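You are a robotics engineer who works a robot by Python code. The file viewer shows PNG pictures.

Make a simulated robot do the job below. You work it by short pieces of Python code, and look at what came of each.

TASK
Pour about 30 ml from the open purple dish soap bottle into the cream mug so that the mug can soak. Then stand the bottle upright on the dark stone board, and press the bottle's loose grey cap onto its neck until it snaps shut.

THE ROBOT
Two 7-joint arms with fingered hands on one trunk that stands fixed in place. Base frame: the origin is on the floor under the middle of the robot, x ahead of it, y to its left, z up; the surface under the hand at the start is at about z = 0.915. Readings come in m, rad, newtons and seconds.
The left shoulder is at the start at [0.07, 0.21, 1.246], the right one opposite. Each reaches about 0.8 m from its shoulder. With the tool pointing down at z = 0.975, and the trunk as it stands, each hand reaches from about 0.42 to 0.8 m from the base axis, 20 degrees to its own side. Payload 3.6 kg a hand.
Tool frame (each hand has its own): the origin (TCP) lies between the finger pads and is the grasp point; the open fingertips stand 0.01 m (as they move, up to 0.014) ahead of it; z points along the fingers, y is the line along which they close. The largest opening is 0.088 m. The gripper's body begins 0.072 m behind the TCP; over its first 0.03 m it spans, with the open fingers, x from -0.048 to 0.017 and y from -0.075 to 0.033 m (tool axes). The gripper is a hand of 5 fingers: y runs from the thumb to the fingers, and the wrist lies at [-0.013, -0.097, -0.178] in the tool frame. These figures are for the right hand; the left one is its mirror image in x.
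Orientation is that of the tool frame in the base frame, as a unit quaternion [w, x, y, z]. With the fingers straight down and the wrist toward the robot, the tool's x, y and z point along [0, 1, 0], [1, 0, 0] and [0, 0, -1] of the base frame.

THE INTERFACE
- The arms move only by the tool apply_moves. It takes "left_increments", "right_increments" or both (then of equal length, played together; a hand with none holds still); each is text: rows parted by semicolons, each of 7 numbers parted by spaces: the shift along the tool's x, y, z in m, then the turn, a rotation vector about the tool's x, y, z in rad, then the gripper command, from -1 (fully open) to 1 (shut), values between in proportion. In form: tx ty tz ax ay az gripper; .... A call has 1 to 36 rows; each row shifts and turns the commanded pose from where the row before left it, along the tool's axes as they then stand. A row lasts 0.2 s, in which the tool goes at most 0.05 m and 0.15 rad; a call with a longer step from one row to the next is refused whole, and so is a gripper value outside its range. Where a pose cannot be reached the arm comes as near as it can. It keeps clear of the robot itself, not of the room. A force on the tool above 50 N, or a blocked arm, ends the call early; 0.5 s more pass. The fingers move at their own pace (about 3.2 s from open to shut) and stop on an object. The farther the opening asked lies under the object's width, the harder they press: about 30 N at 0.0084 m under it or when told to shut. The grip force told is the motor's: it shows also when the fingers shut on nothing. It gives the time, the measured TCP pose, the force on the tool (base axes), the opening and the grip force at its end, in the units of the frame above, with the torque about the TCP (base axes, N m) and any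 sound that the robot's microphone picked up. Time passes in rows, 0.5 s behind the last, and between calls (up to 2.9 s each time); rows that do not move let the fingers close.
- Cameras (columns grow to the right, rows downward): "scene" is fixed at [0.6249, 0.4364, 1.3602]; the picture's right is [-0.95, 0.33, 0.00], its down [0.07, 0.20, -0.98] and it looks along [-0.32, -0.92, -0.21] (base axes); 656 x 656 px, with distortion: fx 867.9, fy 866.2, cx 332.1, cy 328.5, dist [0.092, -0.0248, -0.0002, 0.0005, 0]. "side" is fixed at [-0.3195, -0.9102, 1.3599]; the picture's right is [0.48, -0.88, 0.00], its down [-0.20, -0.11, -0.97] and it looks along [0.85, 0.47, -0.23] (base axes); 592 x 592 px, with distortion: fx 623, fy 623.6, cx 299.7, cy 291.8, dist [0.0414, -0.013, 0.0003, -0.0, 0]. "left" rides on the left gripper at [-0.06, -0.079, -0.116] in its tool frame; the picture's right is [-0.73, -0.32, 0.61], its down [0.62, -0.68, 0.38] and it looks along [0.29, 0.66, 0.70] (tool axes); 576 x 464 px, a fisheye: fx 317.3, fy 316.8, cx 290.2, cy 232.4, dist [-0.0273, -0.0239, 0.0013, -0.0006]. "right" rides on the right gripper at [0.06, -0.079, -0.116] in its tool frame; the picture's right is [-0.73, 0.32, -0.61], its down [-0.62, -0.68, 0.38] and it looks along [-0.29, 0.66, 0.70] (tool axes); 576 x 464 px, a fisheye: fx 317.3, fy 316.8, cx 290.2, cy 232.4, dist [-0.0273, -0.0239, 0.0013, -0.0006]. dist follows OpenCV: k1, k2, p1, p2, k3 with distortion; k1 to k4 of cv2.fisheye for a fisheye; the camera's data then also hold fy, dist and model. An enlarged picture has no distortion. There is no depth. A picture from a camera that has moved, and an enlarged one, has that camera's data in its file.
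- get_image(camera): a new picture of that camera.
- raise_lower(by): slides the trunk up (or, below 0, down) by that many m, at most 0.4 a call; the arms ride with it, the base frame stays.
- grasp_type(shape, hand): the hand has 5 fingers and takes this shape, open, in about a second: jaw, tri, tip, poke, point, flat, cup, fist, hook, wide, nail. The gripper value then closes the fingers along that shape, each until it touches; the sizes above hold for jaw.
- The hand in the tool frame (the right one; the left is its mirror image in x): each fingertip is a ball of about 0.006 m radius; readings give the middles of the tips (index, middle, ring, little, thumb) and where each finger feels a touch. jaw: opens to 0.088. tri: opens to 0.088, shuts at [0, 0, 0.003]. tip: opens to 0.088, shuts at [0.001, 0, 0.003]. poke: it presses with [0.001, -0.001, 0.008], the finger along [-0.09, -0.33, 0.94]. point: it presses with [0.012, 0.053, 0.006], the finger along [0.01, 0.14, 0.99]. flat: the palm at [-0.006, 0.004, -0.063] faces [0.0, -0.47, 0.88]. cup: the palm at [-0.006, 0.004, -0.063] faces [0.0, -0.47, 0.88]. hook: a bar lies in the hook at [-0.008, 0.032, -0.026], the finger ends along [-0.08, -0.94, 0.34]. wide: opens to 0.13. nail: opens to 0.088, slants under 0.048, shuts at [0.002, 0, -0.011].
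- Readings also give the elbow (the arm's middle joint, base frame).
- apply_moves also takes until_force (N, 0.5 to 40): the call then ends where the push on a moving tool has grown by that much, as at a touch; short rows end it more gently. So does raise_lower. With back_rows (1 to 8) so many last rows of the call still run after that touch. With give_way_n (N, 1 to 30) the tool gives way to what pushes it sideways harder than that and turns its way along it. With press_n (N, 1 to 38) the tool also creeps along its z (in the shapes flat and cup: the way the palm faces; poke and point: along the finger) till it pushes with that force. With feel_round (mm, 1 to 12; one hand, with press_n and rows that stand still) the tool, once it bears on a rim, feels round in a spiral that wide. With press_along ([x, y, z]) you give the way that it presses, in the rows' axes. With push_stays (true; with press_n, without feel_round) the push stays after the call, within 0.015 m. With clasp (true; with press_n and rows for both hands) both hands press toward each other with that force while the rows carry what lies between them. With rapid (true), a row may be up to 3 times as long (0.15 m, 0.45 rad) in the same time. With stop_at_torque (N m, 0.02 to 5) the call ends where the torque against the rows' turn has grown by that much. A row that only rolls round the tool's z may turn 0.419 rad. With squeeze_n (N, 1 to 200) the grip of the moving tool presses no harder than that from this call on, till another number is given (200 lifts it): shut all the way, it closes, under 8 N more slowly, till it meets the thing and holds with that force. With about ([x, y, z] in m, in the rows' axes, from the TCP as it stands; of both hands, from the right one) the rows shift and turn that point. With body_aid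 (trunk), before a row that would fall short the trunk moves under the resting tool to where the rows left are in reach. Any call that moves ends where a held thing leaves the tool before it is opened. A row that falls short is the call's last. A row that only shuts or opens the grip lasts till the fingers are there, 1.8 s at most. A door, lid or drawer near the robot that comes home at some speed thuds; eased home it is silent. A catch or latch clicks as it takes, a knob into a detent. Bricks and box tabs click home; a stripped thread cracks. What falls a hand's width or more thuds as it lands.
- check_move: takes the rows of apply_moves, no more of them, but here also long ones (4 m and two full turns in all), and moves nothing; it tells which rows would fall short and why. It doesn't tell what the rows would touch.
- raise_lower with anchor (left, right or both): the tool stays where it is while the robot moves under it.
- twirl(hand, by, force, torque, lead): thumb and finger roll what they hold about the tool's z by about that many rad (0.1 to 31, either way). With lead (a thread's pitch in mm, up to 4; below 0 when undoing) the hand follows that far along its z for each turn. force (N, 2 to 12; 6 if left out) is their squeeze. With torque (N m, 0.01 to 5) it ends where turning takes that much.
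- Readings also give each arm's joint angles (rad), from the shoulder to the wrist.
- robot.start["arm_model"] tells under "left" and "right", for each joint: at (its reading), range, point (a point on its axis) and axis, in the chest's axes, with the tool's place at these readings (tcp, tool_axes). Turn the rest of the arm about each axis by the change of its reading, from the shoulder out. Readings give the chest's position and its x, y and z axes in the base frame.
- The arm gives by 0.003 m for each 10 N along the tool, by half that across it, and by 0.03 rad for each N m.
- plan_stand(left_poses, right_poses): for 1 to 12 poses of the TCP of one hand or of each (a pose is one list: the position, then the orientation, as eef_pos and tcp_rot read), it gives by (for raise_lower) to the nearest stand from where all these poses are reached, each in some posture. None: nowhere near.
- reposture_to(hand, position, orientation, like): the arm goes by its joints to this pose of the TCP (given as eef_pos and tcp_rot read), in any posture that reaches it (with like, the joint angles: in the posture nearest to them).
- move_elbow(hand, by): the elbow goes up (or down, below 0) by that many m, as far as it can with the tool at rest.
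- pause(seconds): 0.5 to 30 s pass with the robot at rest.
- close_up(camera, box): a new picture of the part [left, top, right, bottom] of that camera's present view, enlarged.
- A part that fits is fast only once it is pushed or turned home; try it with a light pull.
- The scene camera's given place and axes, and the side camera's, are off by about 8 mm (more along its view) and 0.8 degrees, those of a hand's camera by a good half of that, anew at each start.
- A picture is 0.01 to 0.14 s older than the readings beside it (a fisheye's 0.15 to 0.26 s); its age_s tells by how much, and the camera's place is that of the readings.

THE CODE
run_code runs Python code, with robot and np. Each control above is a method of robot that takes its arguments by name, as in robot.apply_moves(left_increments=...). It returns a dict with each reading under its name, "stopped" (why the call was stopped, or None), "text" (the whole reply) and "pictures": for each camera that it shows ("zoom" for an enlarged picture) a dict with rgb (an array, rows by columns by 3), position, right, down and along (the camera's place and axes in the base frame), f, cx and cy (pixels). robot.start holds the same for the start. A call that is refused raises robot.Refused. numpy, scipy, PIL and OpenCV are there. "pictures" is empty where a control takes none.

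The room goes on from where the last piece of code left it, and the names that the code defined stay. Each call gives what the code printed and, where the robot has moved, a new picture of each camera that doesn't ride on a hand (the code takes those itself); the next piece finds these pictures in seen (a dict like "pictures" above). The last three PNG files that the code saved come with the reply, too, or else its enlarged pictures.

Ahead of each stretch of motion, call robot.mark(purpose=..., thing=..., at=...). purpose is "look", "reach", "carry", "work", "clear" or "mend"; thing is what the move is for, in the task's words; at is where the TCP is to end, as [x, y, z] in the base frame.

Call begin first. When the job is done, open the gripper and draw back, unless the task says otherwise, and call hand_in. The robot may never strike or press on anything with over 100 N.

Request:
begin()

```text
The code runs in /workdir/runs/start0.
t: 0.0
left_eef_pos: [0.4531, -0.0353, 1.3202]
left_tcp_rot: [0.0, 0.707, 0.707, -0.001]
left_force: [-0.3, -1.2, 0.1]
left_wrist_torque: [0.0, 0.01, 0.01]
left_opening: 0.0875
left_gripper_force: 0.0
left_shape: jaw
left_fingertips: [[-0.0045, 0.0485, 0.0018], [0.009, 0.05, 0.0028], [0.0232, 0.0504, 0.0002], [0.0358, 0.0484, -0.0161], [0.0003, -0.0497, 0.0005]]
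left_joint angles: [2.471, 0.246, -1.777, 1.667, 1.806, -1.41, 1.375]
left_elbow: [0.2625, 0.2565, 1.4795]
right_eef_pos: [0.312, -0.3283, 1.3818]
right_tcp_rot: [-0.001, 0.707, 0.708, 0.0]
right_force: [0.6, 0.1, 0.0]
right_wrist_torque: [-0.02, 0.01, 0.04]
right_opening: 0.0877
right_gripper_force: 0.0
right_shape: jaw
right_fingertips: [[0.0048, 0.049, 0.0018], [-0.0087, 0.0496, 0.0035], [-0.0227, 0.0492, 0.0], [-0.0353, 0.0482, -0.0155], [-0.0001, -0.0499, 0.0008]]
right_joint angles: [0.621, 2.241, 0.182, 2.014, 2.239, -1.41, 0.457]
right_elbow: [-0.0186, -0.4513, 1.419]
trunk travel left (down, up): [-0.781, 0.159]
chest position: [0.0022, -0.001, 1.245]
chest axes: [[1.0, 0.0002, -0.0015], [-0.0002, 1.0, 0.0013], [0.0015, -0.0013, 1.0]]
at 0 s; pictures: scene, side
```

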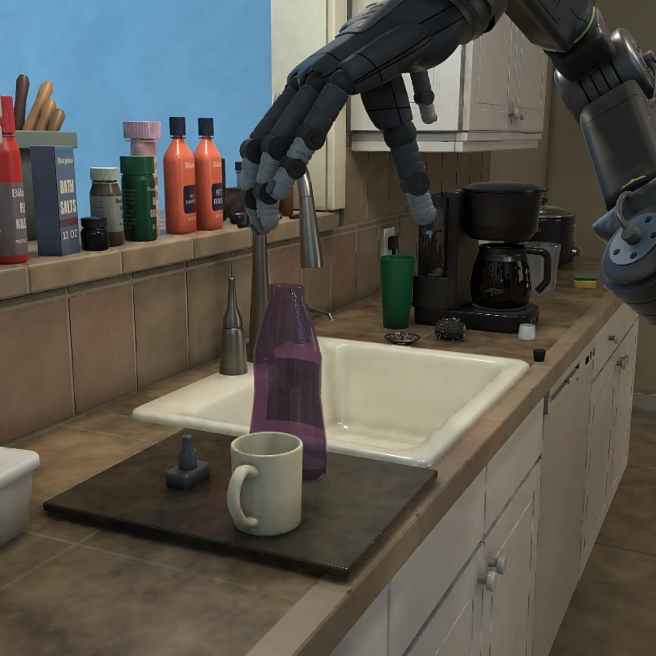

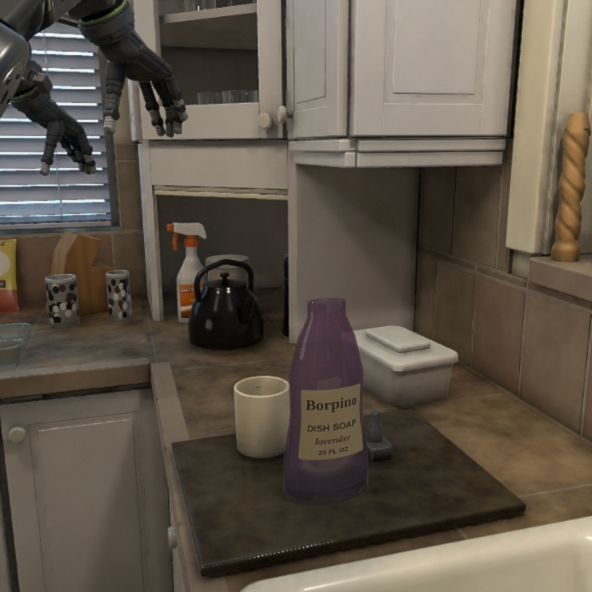

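```python
s=robot.start
print(s.keys())
for k,v in s['pictures'].items():
    print(k,{a:(b if a!='rgb' else b.shape) for a,b in v.items()})
print(s['arm_model'])
print(s['text'])
import os; print(os.listdir('.'))
```

```text
dict_keys(['stopped', 'text', 't', 'left_eef_pos', 'left_tcp_rot', 'left_force', 'left_wrist_torque', 'left_opening', 'left_gripper_force', 'left_shape', 'left_fingertips', 'left_joint angles', 'left_elbow', 'right_eef_pos', 'right_tcp_rot', 'right_force', 'right_wrist_torque', 'right_opening', 'right_gripper_force', 'right_shape', 'right_fingertips', 'right_joint angles', 'right_elbow', 'trunk travel left (down, up)', 'chest position', 'chest axes', 'pictures', 'arm_model'])
scene {'position': array([0.6249, 0.4364, 1.3602]), 'right': array([-0.9452,  0.3265,  0.    ]), 'down': array([ 0.0676,  0.1957, -0.9783]), 'along': array([-0.3194, -0.9247, -0.207 ]), 'f': 867.9, 'cx': 332.1, 'cy': 328.5, 'fy': 866.2, 'dist': array([ 0.092 , -0.0248, -0.0002,  0.0005,  0.    ]), 'model': 'radial', 'age_s': 0.127, 'rgb': (656, 656, 3)}
right {'position': array([ 0.2348, -0.2687,  1.4981]), 'right': array([ 0.326 , -0.7257,  0.6057]), 'down': array([-0.6805, -0.6251, -0.3825]), 'along': array([ 0.6562, -0.2874, -0.6977]), 'f': 317.3, 'cx': 290.2, 'cy': 232.4, 'fy': 316.8, 'dist': array([-0.0273, -0.0239,  0.0013, -0.0006]), 'model': 'fisheye', 'age_s': 0.237, 'rgb': (464, 576, 3)}
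left {'position': array([ 0.3733, -0.0948,  1.4365]), 'right': array([-0.3245, -0.7251, -0.6074]), 'down': array([-0.6818,  0.6244, -0.3812]), 'along': array([ 0.6557,  0.2904, -0.6969]), 'f': 317.3, 'cx': 290.2, 'cy': 232.4, 'fy': 316.8, 'dist': array([-0.0273, -0.0239,  0.0013, -0.0006]), 'model': 'fisheye', 'age_s': 0.21, 'rgb': (464, 576, 3)}
side {'position': array([-0.3195, -0.9102,  1.3599]), 'right': array([ 0.4831, -0.8755,  0.    ]), 'down': array([-0.2012, -0.111 , -0.9732]), 'along': array([ 0.8521,  0.4702, -0.2298]), 'f': 623.0, 'cx': 299.7, 'cy': 291.8, 'fy': 623.6, 'dist': array([ 0.0414, -0.013 ,  0.0003, -0.    ,  0.    ]), 'model': 'radial', 'age_s': 0.102, 'rgb': (592, 592, 3)}
{'left': {'at': [2.47191, 0.24662, -1.77587, 1.66679, 1.80659, -1.41023, 1.37602], 'range': [[-1.15192, 2.96706], [-0.40143, 2.56563], [-2.56563, 2.56563], [0.03491, 2.51327], [-2.86234, 2.86234], [-1.41372, 1.41372], [-3.00197, 3.00197]], 'point': [[0.0682, 0.1439, 0.0001], [0.0682, 0.2119, 0.0], [0.1235, 0.2344, 0.07], [0.2615, 0.2594, 0.2352], [0.3029, 0.1736, 0.2565], [0.3522, -0.0182, 0.2543], [0.3854, -0.0183, 0.2105]], 'axis': [[0.0, -1.0, 0.0013], [-0.785, 0.0008, 0.6195], [-0.6008, -0.245, -0.7609], [0.7377, 0.1967, -0.6458], [-0.2489, 0.9685, 0.0106], [-0.7826, -0.1946, -0.5914], [-0.6031, 0.0013, 0.7977]], 'slides': [False, False, False, False, False, False, False], 'tcp': [0.4494, -0.0311, 0.0767], 'tool_axes': [[-0.0001, 1.0, -0.0017], [1.0, 0.0002, 0.0016], [0.0016, -0.0017, -1.0]]}, 'right': {'at': [0.62204, 2.24013, 0.18169, 2.01341, 2.23873, -1.41075, 0.45797], 'range': [[-1.15192, 2.96706], [-0.40143, 2.56563], [-2.56563, 2.56563], [0.03491, 2.51327], [-2.86234, 2.86234], [-1.41372, 1.41372], [-3.00197, 3.00197]], 'point': [[0.0682, -0.1408, 0.0004], [0.0682,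 -0.2087, 0.0005], [0.0349, -0.2808, 0.047], [-0.0221, -0.4458, 0.1754], [0.052, -0.4242, 0.2352], [0.2108, -0.3376, 0.3157], [0.244, -0.3376, 0.2718]], 'axis': [[0.0, -1.0, 0.0013], [-0.8119, -0.0007, -0.5839], [-0.3623, -0.7836, 0.5047], [-0.597, 0.6109, 0.52], [0.802, 0.4376, 0.4066], [0.3534, -0.8963, 0.2678], [0.6033, -0.0004, -0.7975]], 'slides': [False, False, False, False, False, False, False], 'tcp': [0.308, -0.3251, 0.138], 'tool_axes': [[-0.0008, 1.0, -0.0011], [1.0, 0.0008, 0.0018], [0.0018, -0.0011, -1.0]]}}
t: 0.0
left_eef_pos: [0.4531, -0.0353, 1.3202]
left_tcp_rot: [0.0, 0.707, 0.707, -0.001]
left_force: [-0.3, -1.2, 0.1]
left_wrist_torque: [0.0, 0.01, 0.01]
left_opening: 0.0875
left_gripper_force: 0.0
left_shape: jaw
left_fingertips: [[-0.0045, 0.0485, 0.0018], [0.009, 0.05, 0.0028], [0.0232, 0.0504, 0.0002], [0.0358, 0.0484, -0.0161], [0.0003, -0.0497, 0.0005]]
left_joint angles: [2.471, 0.246, -1.777, 1.667, 1.806, -1.41, 1.375]
left_elbow: [0.2625, 0.2565, 1.4795]
right_eef_pos: [0.312, -0.3283, 1.3818]
right_tcp_rot: [-0.001, 0.707, 0.708, 0.0]
right_force: [0.6, 0.1, 0.0]
right_wrist_torque: [-0.02, 0.01, 0.04]
right_opening: 0.0877
right_gripper_force: 0.0
right_shape: jaw
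right_fingertips: [[0.0048, 0.049, 0.0018], [-0.0087, 0.0496, 0.0035], [-0.0227, 0.0492, 0.0], [-0.0353, 0.0482, -0.0155], [-0.0001, -0.0499, 0.0008]]
right_joint angles: [0.621, 2.241, 0.182, 2.014, 2.239, -1.41, 0.457]
right_elbow: [-0.0186, -0.4513, 1.419]
trunk travel left (down, up): [-0.781, 0.159]
chest position: [0.0022, -0.001, 1.245]
chest axes: [[1.0, 0.0002, -0.0015], [-0.0002, 1.0, 0.0013], [0.0015, -0.0013, 1.0]]
['now.json', '.link', '.new', '.mark', '.shown', 'printed.txt', 'pics']
at 0 s; pictures: none, as the robot has not moved
```

```python
import cv2
from PIL import Image
from scipy.spatial.transform import Rotation as Rot
np.set_printoptions(precision=4,suppress=True,linewidth=160)
def ray(p,u,v):
    K=np.array([[p['f'],0,p['cx']],[0,p.get('fy',p['f']),p['cy']],[0,0,1.]])
    pt=np.array([[[u,v]]],float)
    if p.get('model')=='fisheye':
        x,y=cv2.fisheye.undistortPoints(pt,K,np.array(p['dist'],float))[0,0]
    elif p.get('dist') is not None:
        x,y=cv2.undistortPoints(pt,K,np.array(p['dist'],float))[0,0]
    else:
        x,y=(u-p['cx'])/K[0,0],(v-p['cy'])/K[1,1]
    d=x*np.array(p['right'])+y*np.array(p['down'])+np.array(p['along'])
    return np.array(p['position']),d/np.linalg.norm(d)
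def proj(p,X):
    X=np.atleast_2d(np.array(X,float))
    K=np.array([[p['f'],0,p['cx']],[0,p.get('fy',p['f']),p['cy']],[0,0,1.]])
    c=(X-p['position'])@np.array([p['right'],p['down'],p['along']]).T
    if p.get('model')=='fisheye':
        r=cv2.fisheye.projectPoints(c.reshape(-1,1,3),np.zeros(3),np.zeros(3),K,np.array(p['dist'],float))[0]
    else:
        r=cv2.projectPoints(c,np.zeros(3),np.zeros(3),K,np.array(p['dist'],float) if p.get('dist') is not None else np.zeros(5))[0]
    return r.reshape(-1,2)
def tri(*rays):
    A=np.zeros((3,3));b=np.zeros(3)
    for o,d in rays:
        M=np.eye(3)-np.outer(d,d);A+=M;b+=M@o
    X=np.linalg.solve(A,b)
    return X,[float(np.linalg.norm(np.cross(X-o,d))) for o,d in rays]
def onz(p,u,v,z):
    o,d=ray(p,u,v);return o+d*(z-o[2])/d[2]
def save(p,n,sc=1):
    im=Image.fromarray(np.asarray(p['rgb'] if isinstance(p,dict) else p).astype(np.uint8))
    if sc!=1: im=im.resize((int(im.width*sc),int(im.height*sc)),Image.LANCZOS)
    im.save(n)
P0=robot.start['pictures']
save(np.hstack([P0['left']['rgb'],P0['right']['rgb']]),'a.png',1.5)
zs=robot.close_up(camera='scene',box=[130,270,410,550])['pictures']['zoom']
zd=robot.close_up(camera='side',box=[190,280,430,520])['pictures']['zoom']
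save(zs,'b.png');save(zd,'c.png')
print({a:(b if a!='rgb' else b.shape) for a,b in zs.items()})
print({a:(b if a!='rgb' else b.shape) for a,b in zd.items()})
```

```text
{'position': array([0.6249, 0.4364, 1.3602]), 'right': array([-0.9452,  0.3265,  0.    ]), 'down': array([ 0.0676,  0.1957, -0.9783]), 'along': array([-0.3194, -0.9247, -0.207 ]), 'f': 2039.5, 'cx': 472.8, 'cy': 137.5, 'age_s': 0.127, 'rgb': (656, 656, 3)}
{'position': array([-0.3195, -0.9102,  1.3599]), 'right': array([ 0.4831, -0.8755,  0.    ]), 'down': array([-0.2012, -0.111 , -0.9732]), 'along': array([ 0.8521,  0.4702, -0.2298]), 'f': 1538.6, 'cx': 270.6, 'cy': 30.5, 'age_s': 0.102, 'rgb': (592, 592, 3)}
at 0 s; pictures: a.png, b.png, c.png
```

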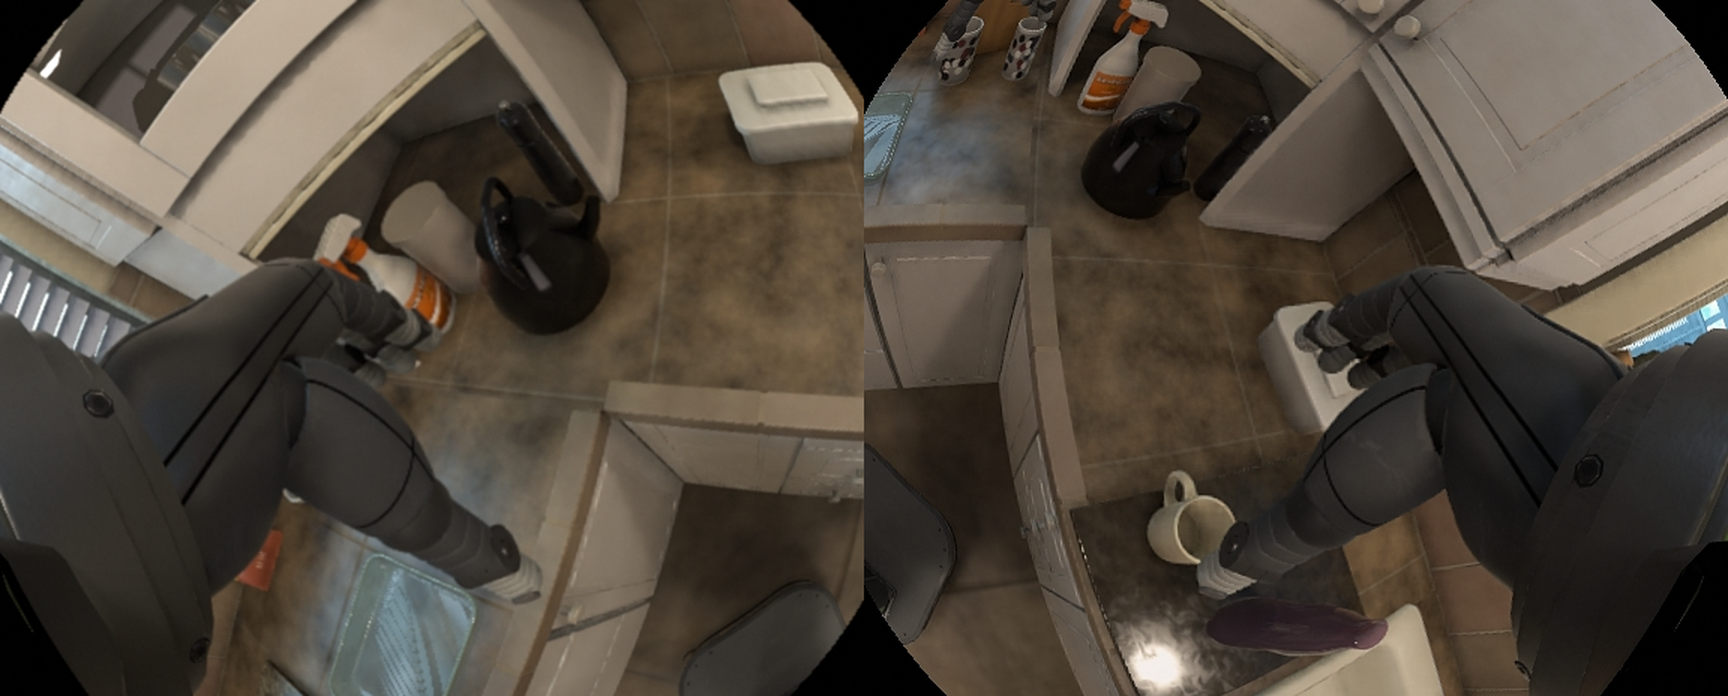

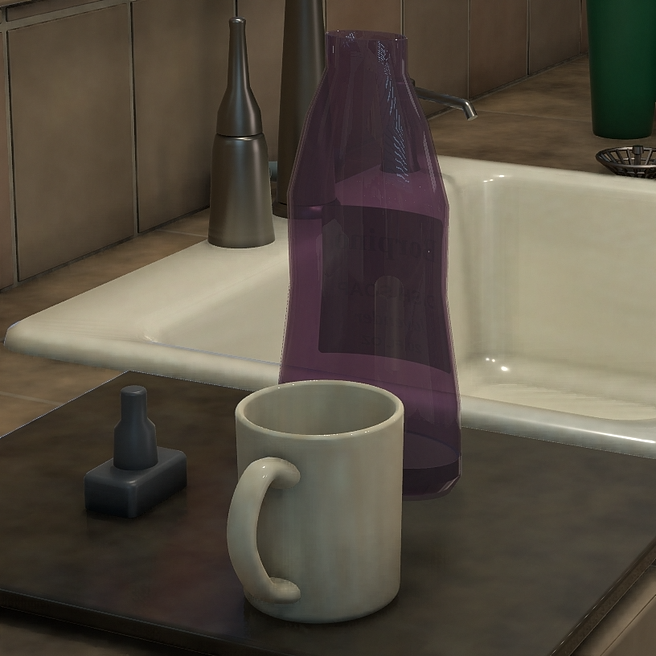

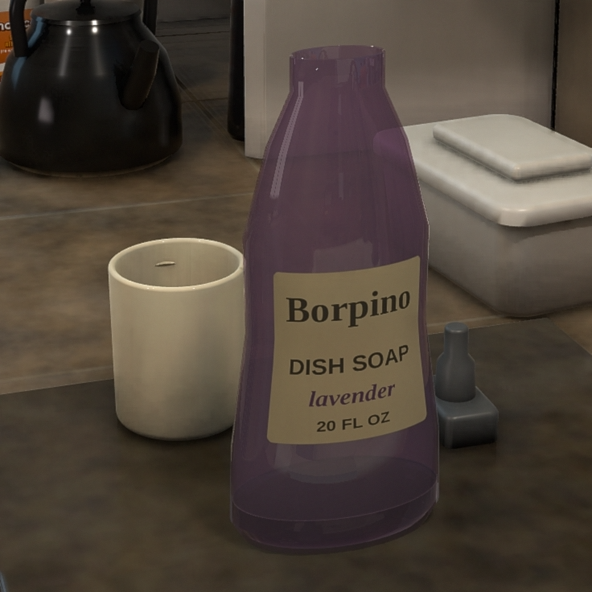

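```python
for n,a,b in [('btop',(367,37),(337,52)),('mugtop',(320,410),(178,264)),('captop',(133,390),(455,326))]:
    print(n,tri(ray(zs,*a),ray(zd,*b)))
z1=robot.close_up(camera='scene',box=[145,415,235,505])['pictures']['zoom']
z2=robot.close_up(camera='side',box=[340,395,420,475])['pictures']['zoom']
z3=robot.close_up(camera='scene',box=[240,270,340,370])['pictures']['zoom']
z4=robot.close_up(camera='side',box=[280,280,375,375])['pictures']['zoom']
def cat(ps,n,h=700):
    ims=[Image.fromarray(p['rgb'] if isinstance(p,dict) else p) for p in ps]
    W=sum(i.width for i in ims);H=max(i.height for i in ims)
    o=Image.new('RGB',(W,H));x=0
    for i in ims: o.paste(i,(x,0));x+=i.width
    o.save(n)
cat([z1,z2],'a.png');cat([z3,z4],'b.png')
z5=robot.close_up(camera='right',box=[170,290,390,464])['pictures']['zoom']
save(z5,'c.png',2)
print({a:(b if a!='rgb' else b.shape) for a,b in z5.items()})
```

```text
btop (array([ 0.3267, -0.5924,  1.184 ]), [0.004844381204871014, 0.004844381204870616])
mugtop (array([ 0.3884, -0.462 ,  1.0274]), [0.004825388492652041, 0.0048253884926519955])
captop (array([ 0.4536, -0.6082,  0.9961]), [0.005741768350360851, 0.005741768350360743])
{'position': array([ 0.2348, -0.2687,  1.4981]), 'right': array([ 0.326 , -0.7257,  0.6057]), 'down': array([-0.6805, -0.6251, -0.3825]), 'along': array([ 0.6562, -0.2874, -0.6977]), 'f': 608.2, 'cx': 318.5, 'cy': -75.7, 'age_s': 0.237, 'rgb': (576, 576, 3)}
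at 0 s; pictures: a.png, b.png, c.png
```

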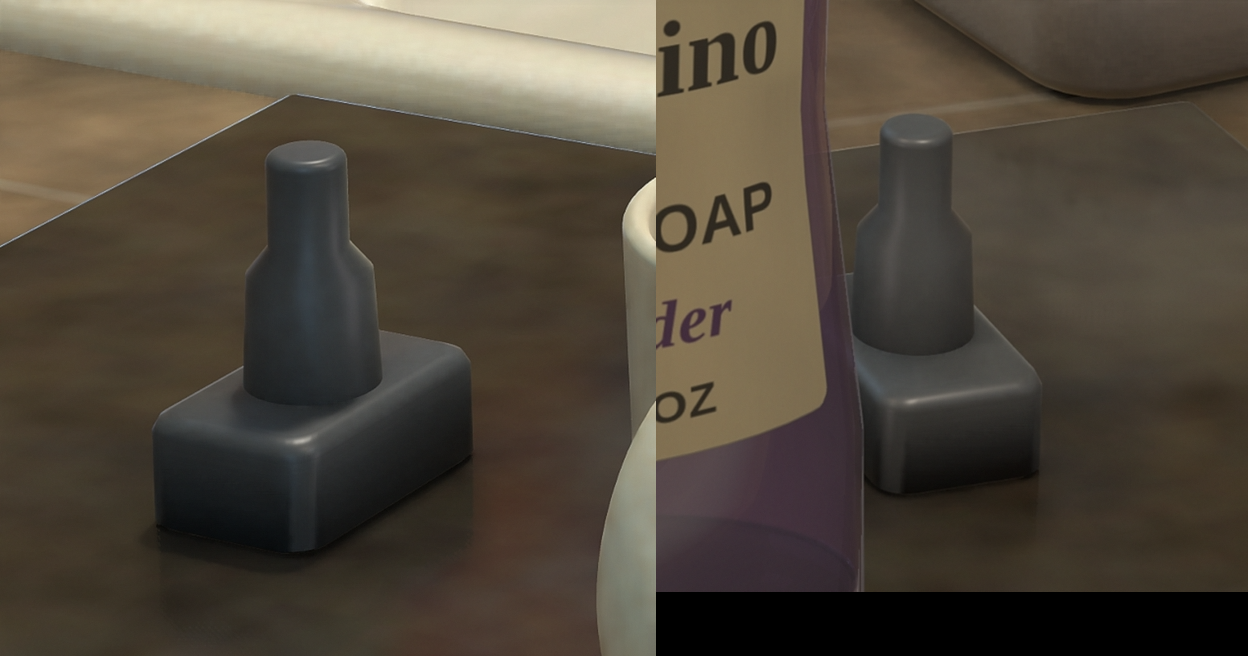

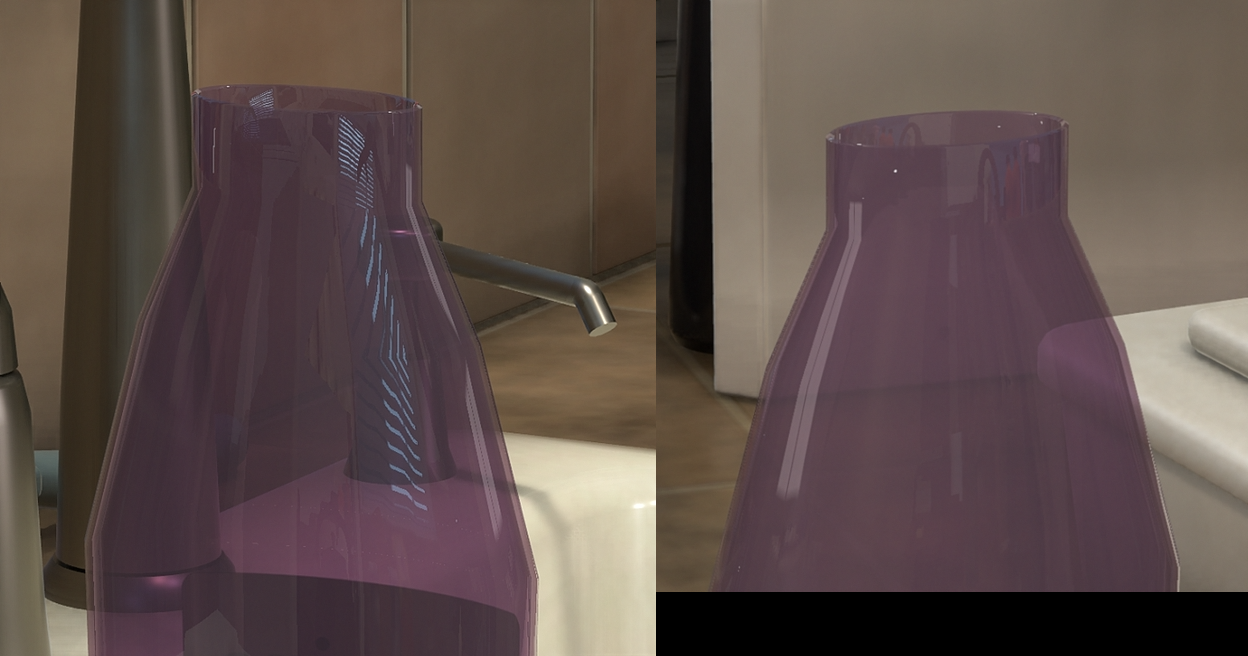

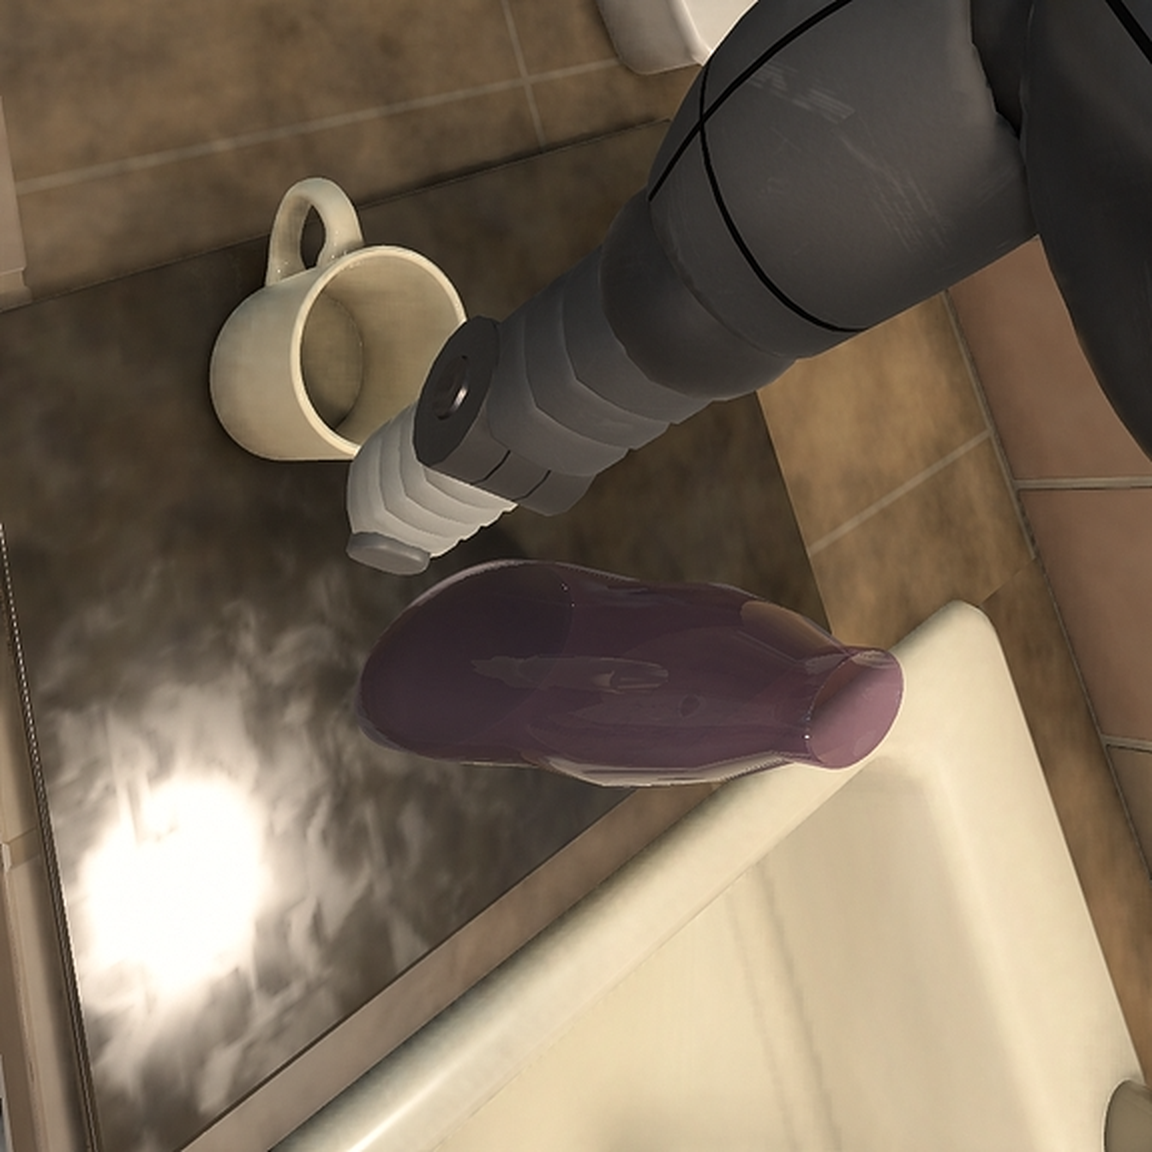

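```python
z6=robot.close_up(camera='scene',box=[215,415,345,545])['pictures']['zoom']
z7=robot.close_up(camera='side',box=[270,410,380,520])['pictures']['zoom']
z8=robot.close_up(camera='side',box=[215,365,315,465])['pictures']['zoom']
z9=robot.close_up(camera='scene',box=[180,275,400,495])['pictures']['zoom']
def gam(p,g=0.6):
    a=(p['rgb'] if isinstance(p,dict) else p).astype(float)/255
    return (255*a**g).astype(np.uint8)
cat([gam(z6),gam(z7)],'a.png');cat([z8,gam(z9)],'b.png')
save(P0['scene'],'c.png',2)
```

```text
at 0 s; pictures: a.png, b.png, c.png
```

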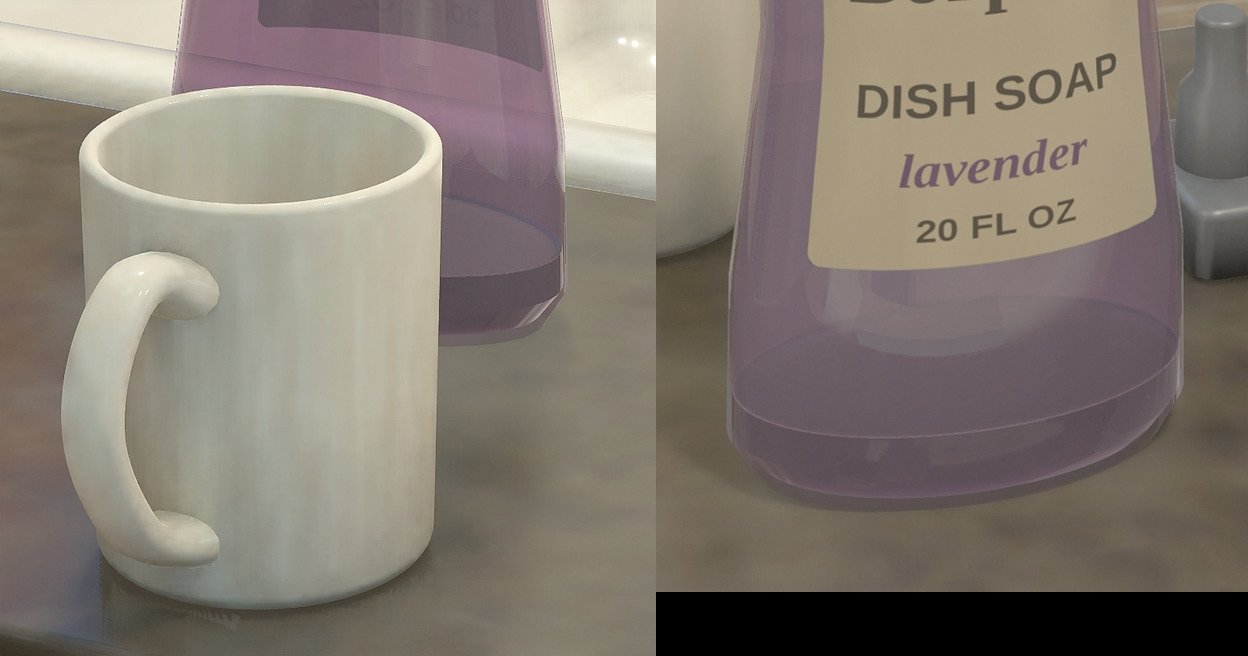

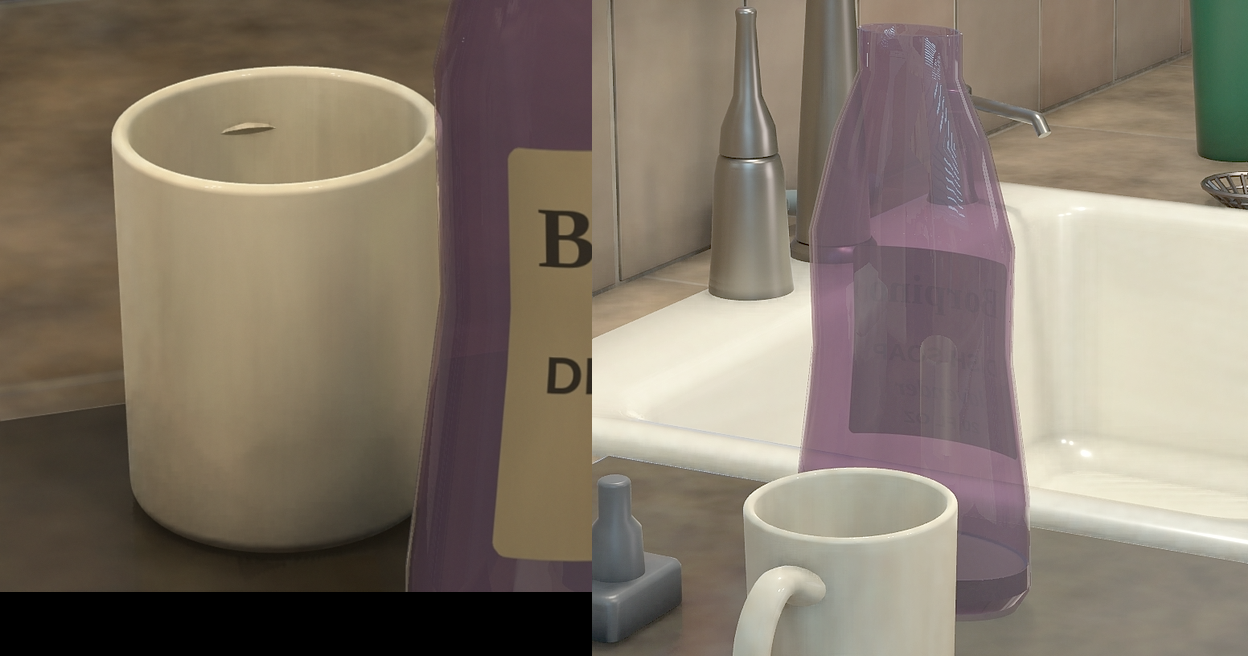

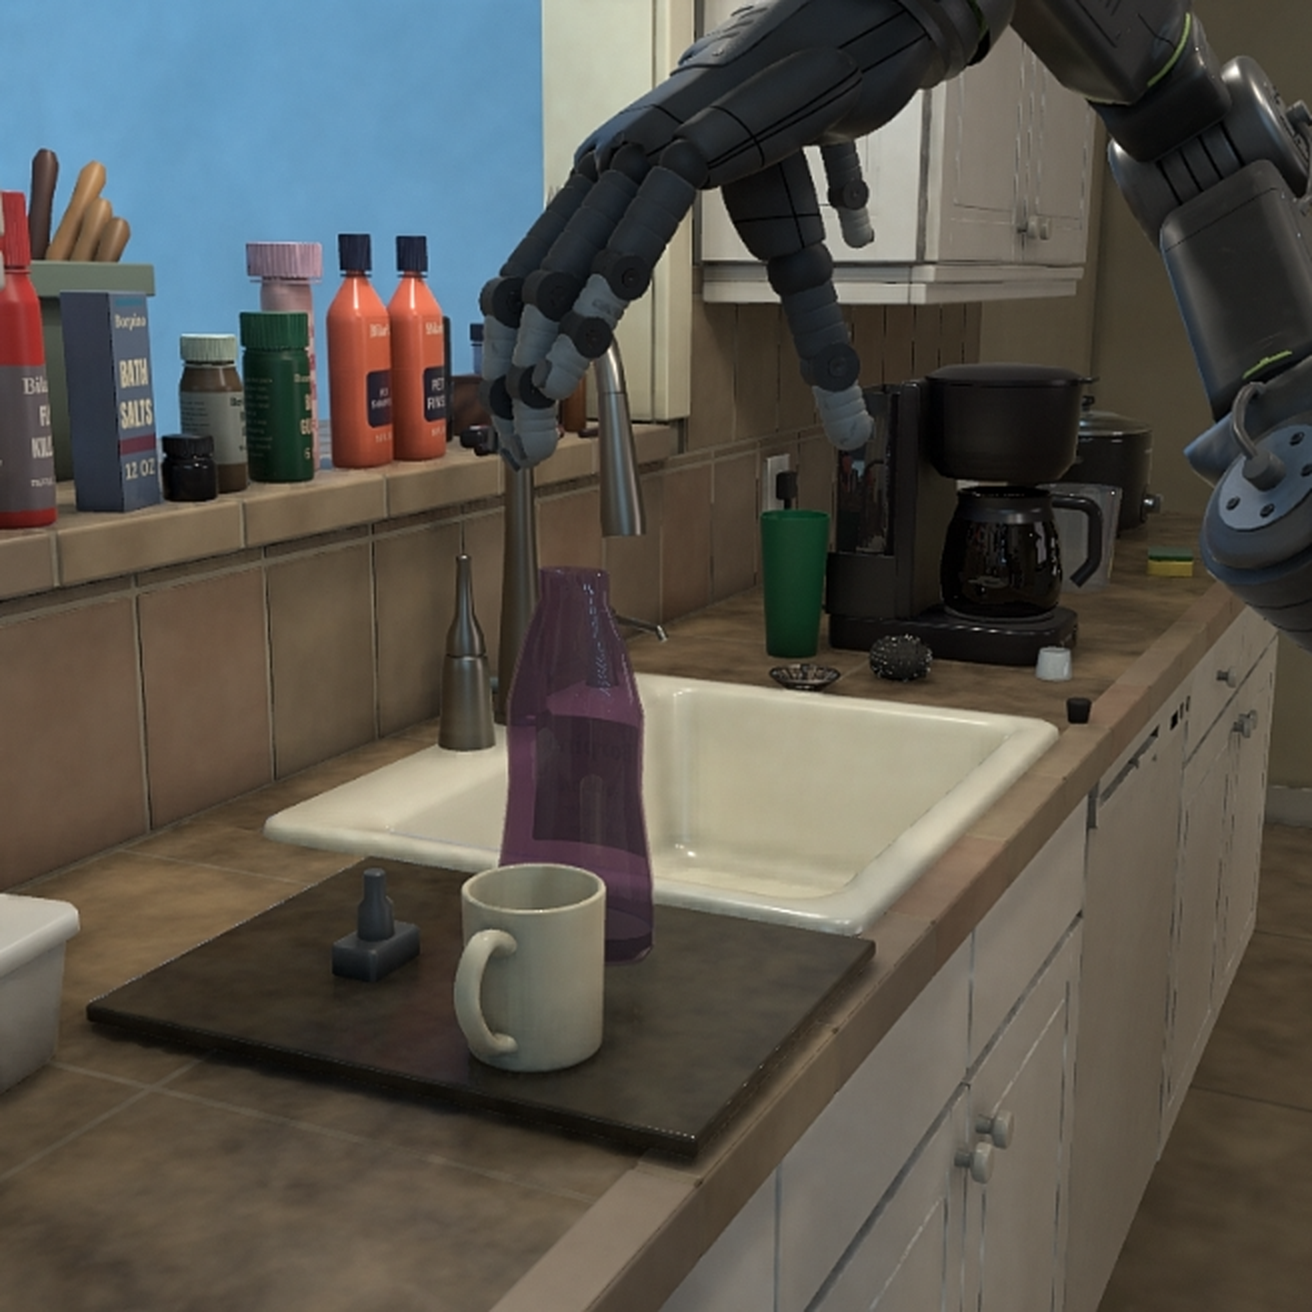

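```python
from PIL import ImageDraw
def Rq(q): return Rot.from_quat([q[1],q[2],q[3],q[0]]).as_matrix()
def qR(R):
    q=Rot.from_matrix(R).as_quat();return [q[3],q[0],q[1],q[2]]
def tips(r,h): return np.array(r[h+'_eef_pos'])+np.array(r[h+'_fingertips'])@Rq(r[h+'_tcp_rot']).T
def over(p,X,rad=None,col=(255,0,0),im=None,g=0.7):
    if im is None: im=gam(p,g)
    I=Image.fromarray(im);d=ImageDraw.Draw(I)
    X=np.atleast_2d(X)
    for x,(u,v) in zip(X,proj(p,X)):
        r=1 if rad is None else rad*p['f']/((x-p['position'])@p['along'])
        if r>0: d.ellipse([u-r,v-r,u+r,v+r],outline=col)
    return np.array(I)
T=np.vstack([tips(s,'left'),tips(s,'right')])
print(proj(P0['scene'],T),proj(P0['side'],T))
c1=robot.close_up(camera='scene',box=[230,50,450,270])['pictures']['zoom']
c2=robot.close_up(camera='side',box=[25,50,200,225])['pictures']['zoom']
save(over(c1,T,0.006),'a.png',2);save(over(c2,T,0.006),'b.png',2)
cat([over(P0['left'],tips(s,'left'),0.006),over(P0['right'],tips(s,'right'),0.006)],'c.png')
```

```text
[[262.7852 220.853 ]
 [266.4046 224.8122]
 [272.4549 222.2496]
 [282.1385 192.356 ]
 [425.8168 214.3581]
 [333.6438 121.7772]
 [328.1473 124.0818]
 [323.6526 120.5193]
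 [320.304  103.7054]
 [431.5437 121.2678]] [[ 95.0412 167.706 ]
 [ 90.261  168.1022]
 [ 84.6226 166.4652]
 [ 77.9709 157.1291]
 [ 47.1907 168.469 ]
 [163.7069 128.7828]
 [171.8295 130.0329]
 [179.6849 127.2488]
 [186.1633 114.9627]
 [112.4292 125.8397]]
at 0 s; pictures: a.png, b.png, c.png
```

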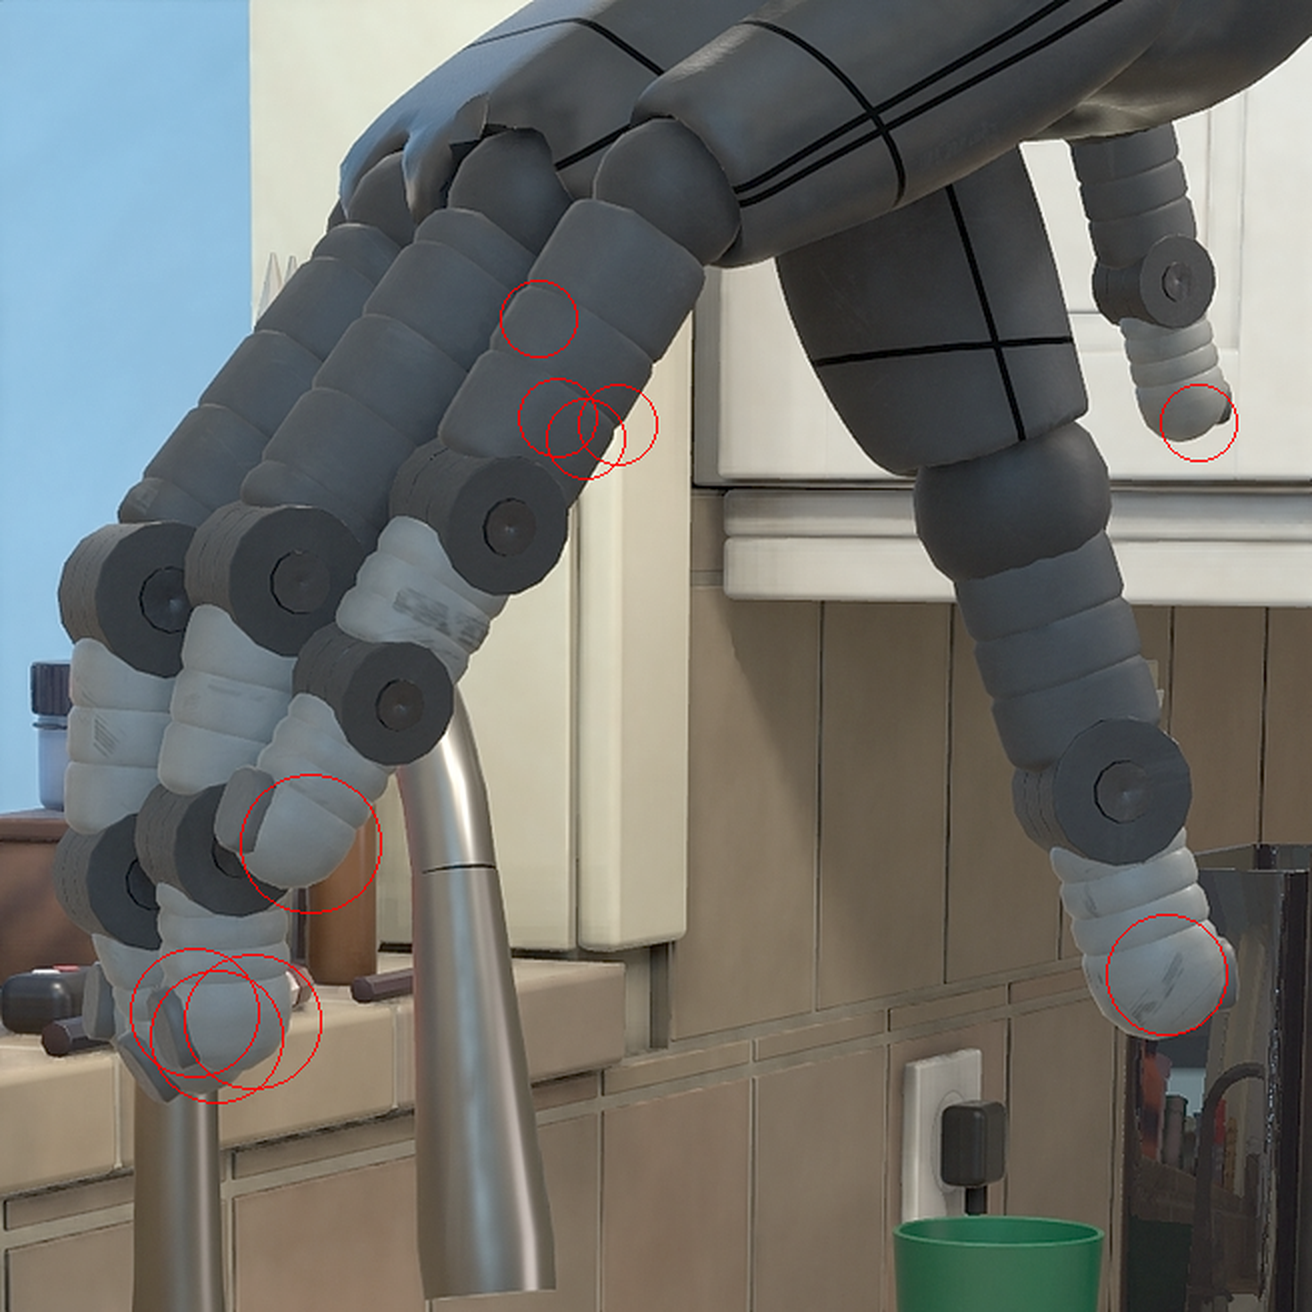

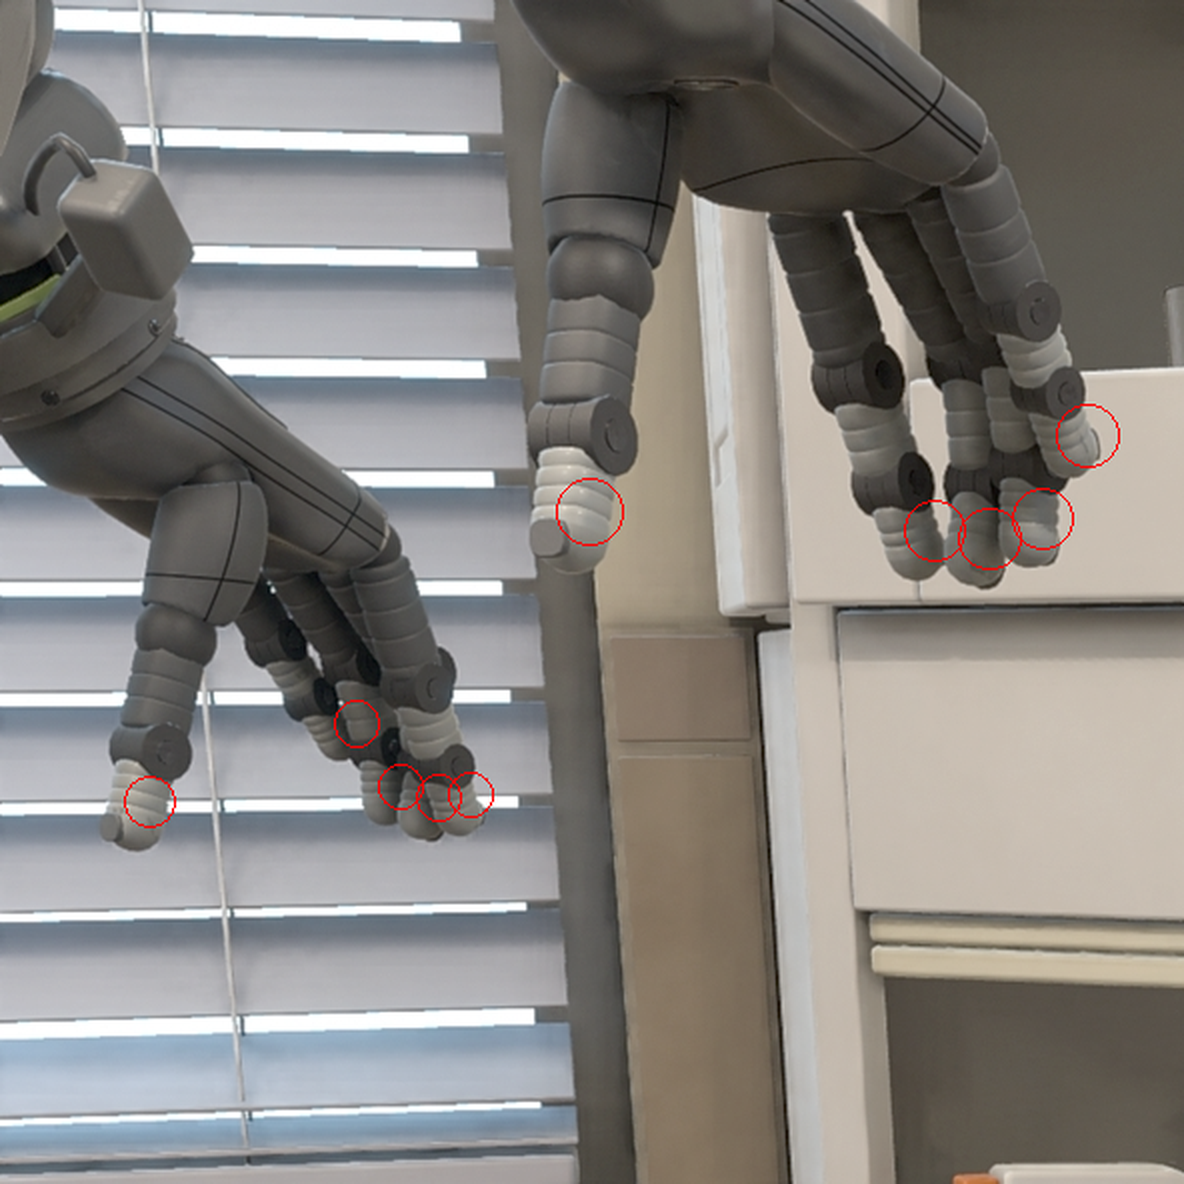

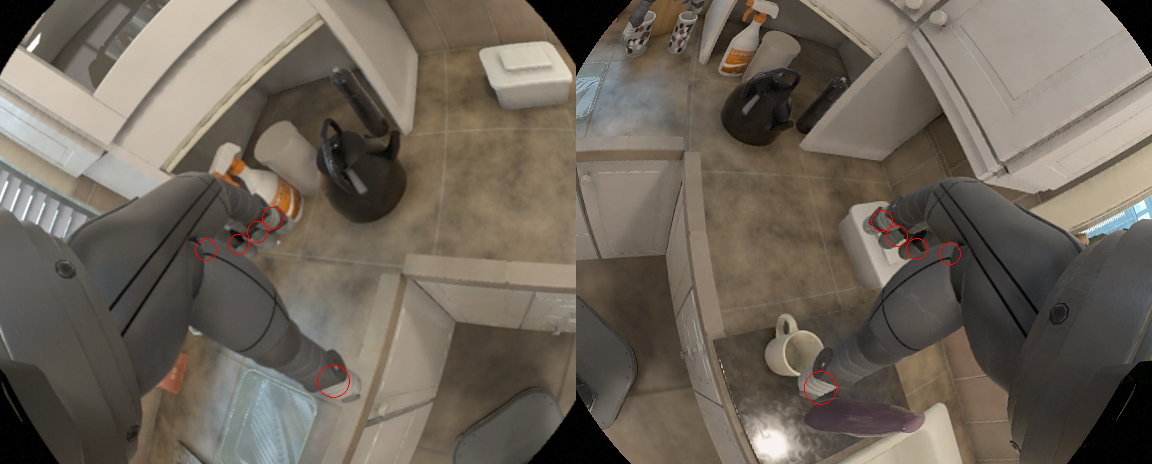

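```python
def zoom(cam,u,v,h):
    W,H={'scene':(656,656),'side':(592,592),'left':(576,464),'right':(576,464)}[cam]
    l=int(round(min(max(u-h,0),W-2*h)));t=int(round(min(max(v-h,0),H-2*h)))
    p=robot.close_up(camera=cam,box=[l,t,l+2*h,t+2*h])['pictures']['zoom'];p['cam']=cam
    return p
def grid(im,step=100):
    I=Image.fromarray(im);d=ImageDraw.Draw(I)
    for x in range(0,I.width,step):
        for y in range(0,I.height,step):
            d.line([x-3,y,x+3,y],fill=(0,255,0));d.line([x,y-3,x,y+3],fill=(0,255,0))
        d.text((x+2,2),str(x),fill=(255,255,0))
    for y in range(0,I.height,step): d.text((2,y+2),str(y),fill=(255,255,0))
    return np.array(I)
def tile(ims,n,cols=2):
    h=max(i.shape[0] for i in ims);w=max(i.shape[1] for i in ims)
    rows=(len(ims)+cols-1)//cols
    o=np.zeros((h*rows,w*cols,3),np.uint8)
    for k,i in enumerate(ims): o[(k//cols)*h:(k//cols)*h+i.shape[0],(k%cols)*w:(k%cols)*w+i.shape[1]]=i
    Image.fromarray(o).save(n)
bs=[zoom('scene',u,v,55) for u,v in [(44,503),(348,570),(436,470),(185,428)]]
bd=[zoom('side',u,v,50) for u,v in [(411,409),(173,443),(202,568),(524,504)]]
tile([grid(gam(p)) for p in bs],'a.png');tile([grid(gam(p)) for p in bd],'b.png')
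for u,v in [(44,503),(348,570),(436,470),(185,428)]: print(onz(P0['scene'],u,v,0.93))
for u,v in [(411,409),(173,443),(202,568),(524,504)]: print(onz(P0['side'],u,v,0.93))
save(P0['right'],'c.png',2.5)
```

```text
[ 0.6292 -0.627   0.93  ]
[ 0.3388 -0.3419  0.93  ]
[ 0.1302 -0.5667  0.93  ]
[ 0.4199 -0.8549  0.93  ]
[ 0.6197 -0.6041  0.93  ]
[ 0.3332 -0.336   0.93  ]
[ 0.131  -0.5454  0.93  ]
[ 0.4178 -0.8173  0.93  ]
at 0 s; pictures: a.png, b.png, c.png
```

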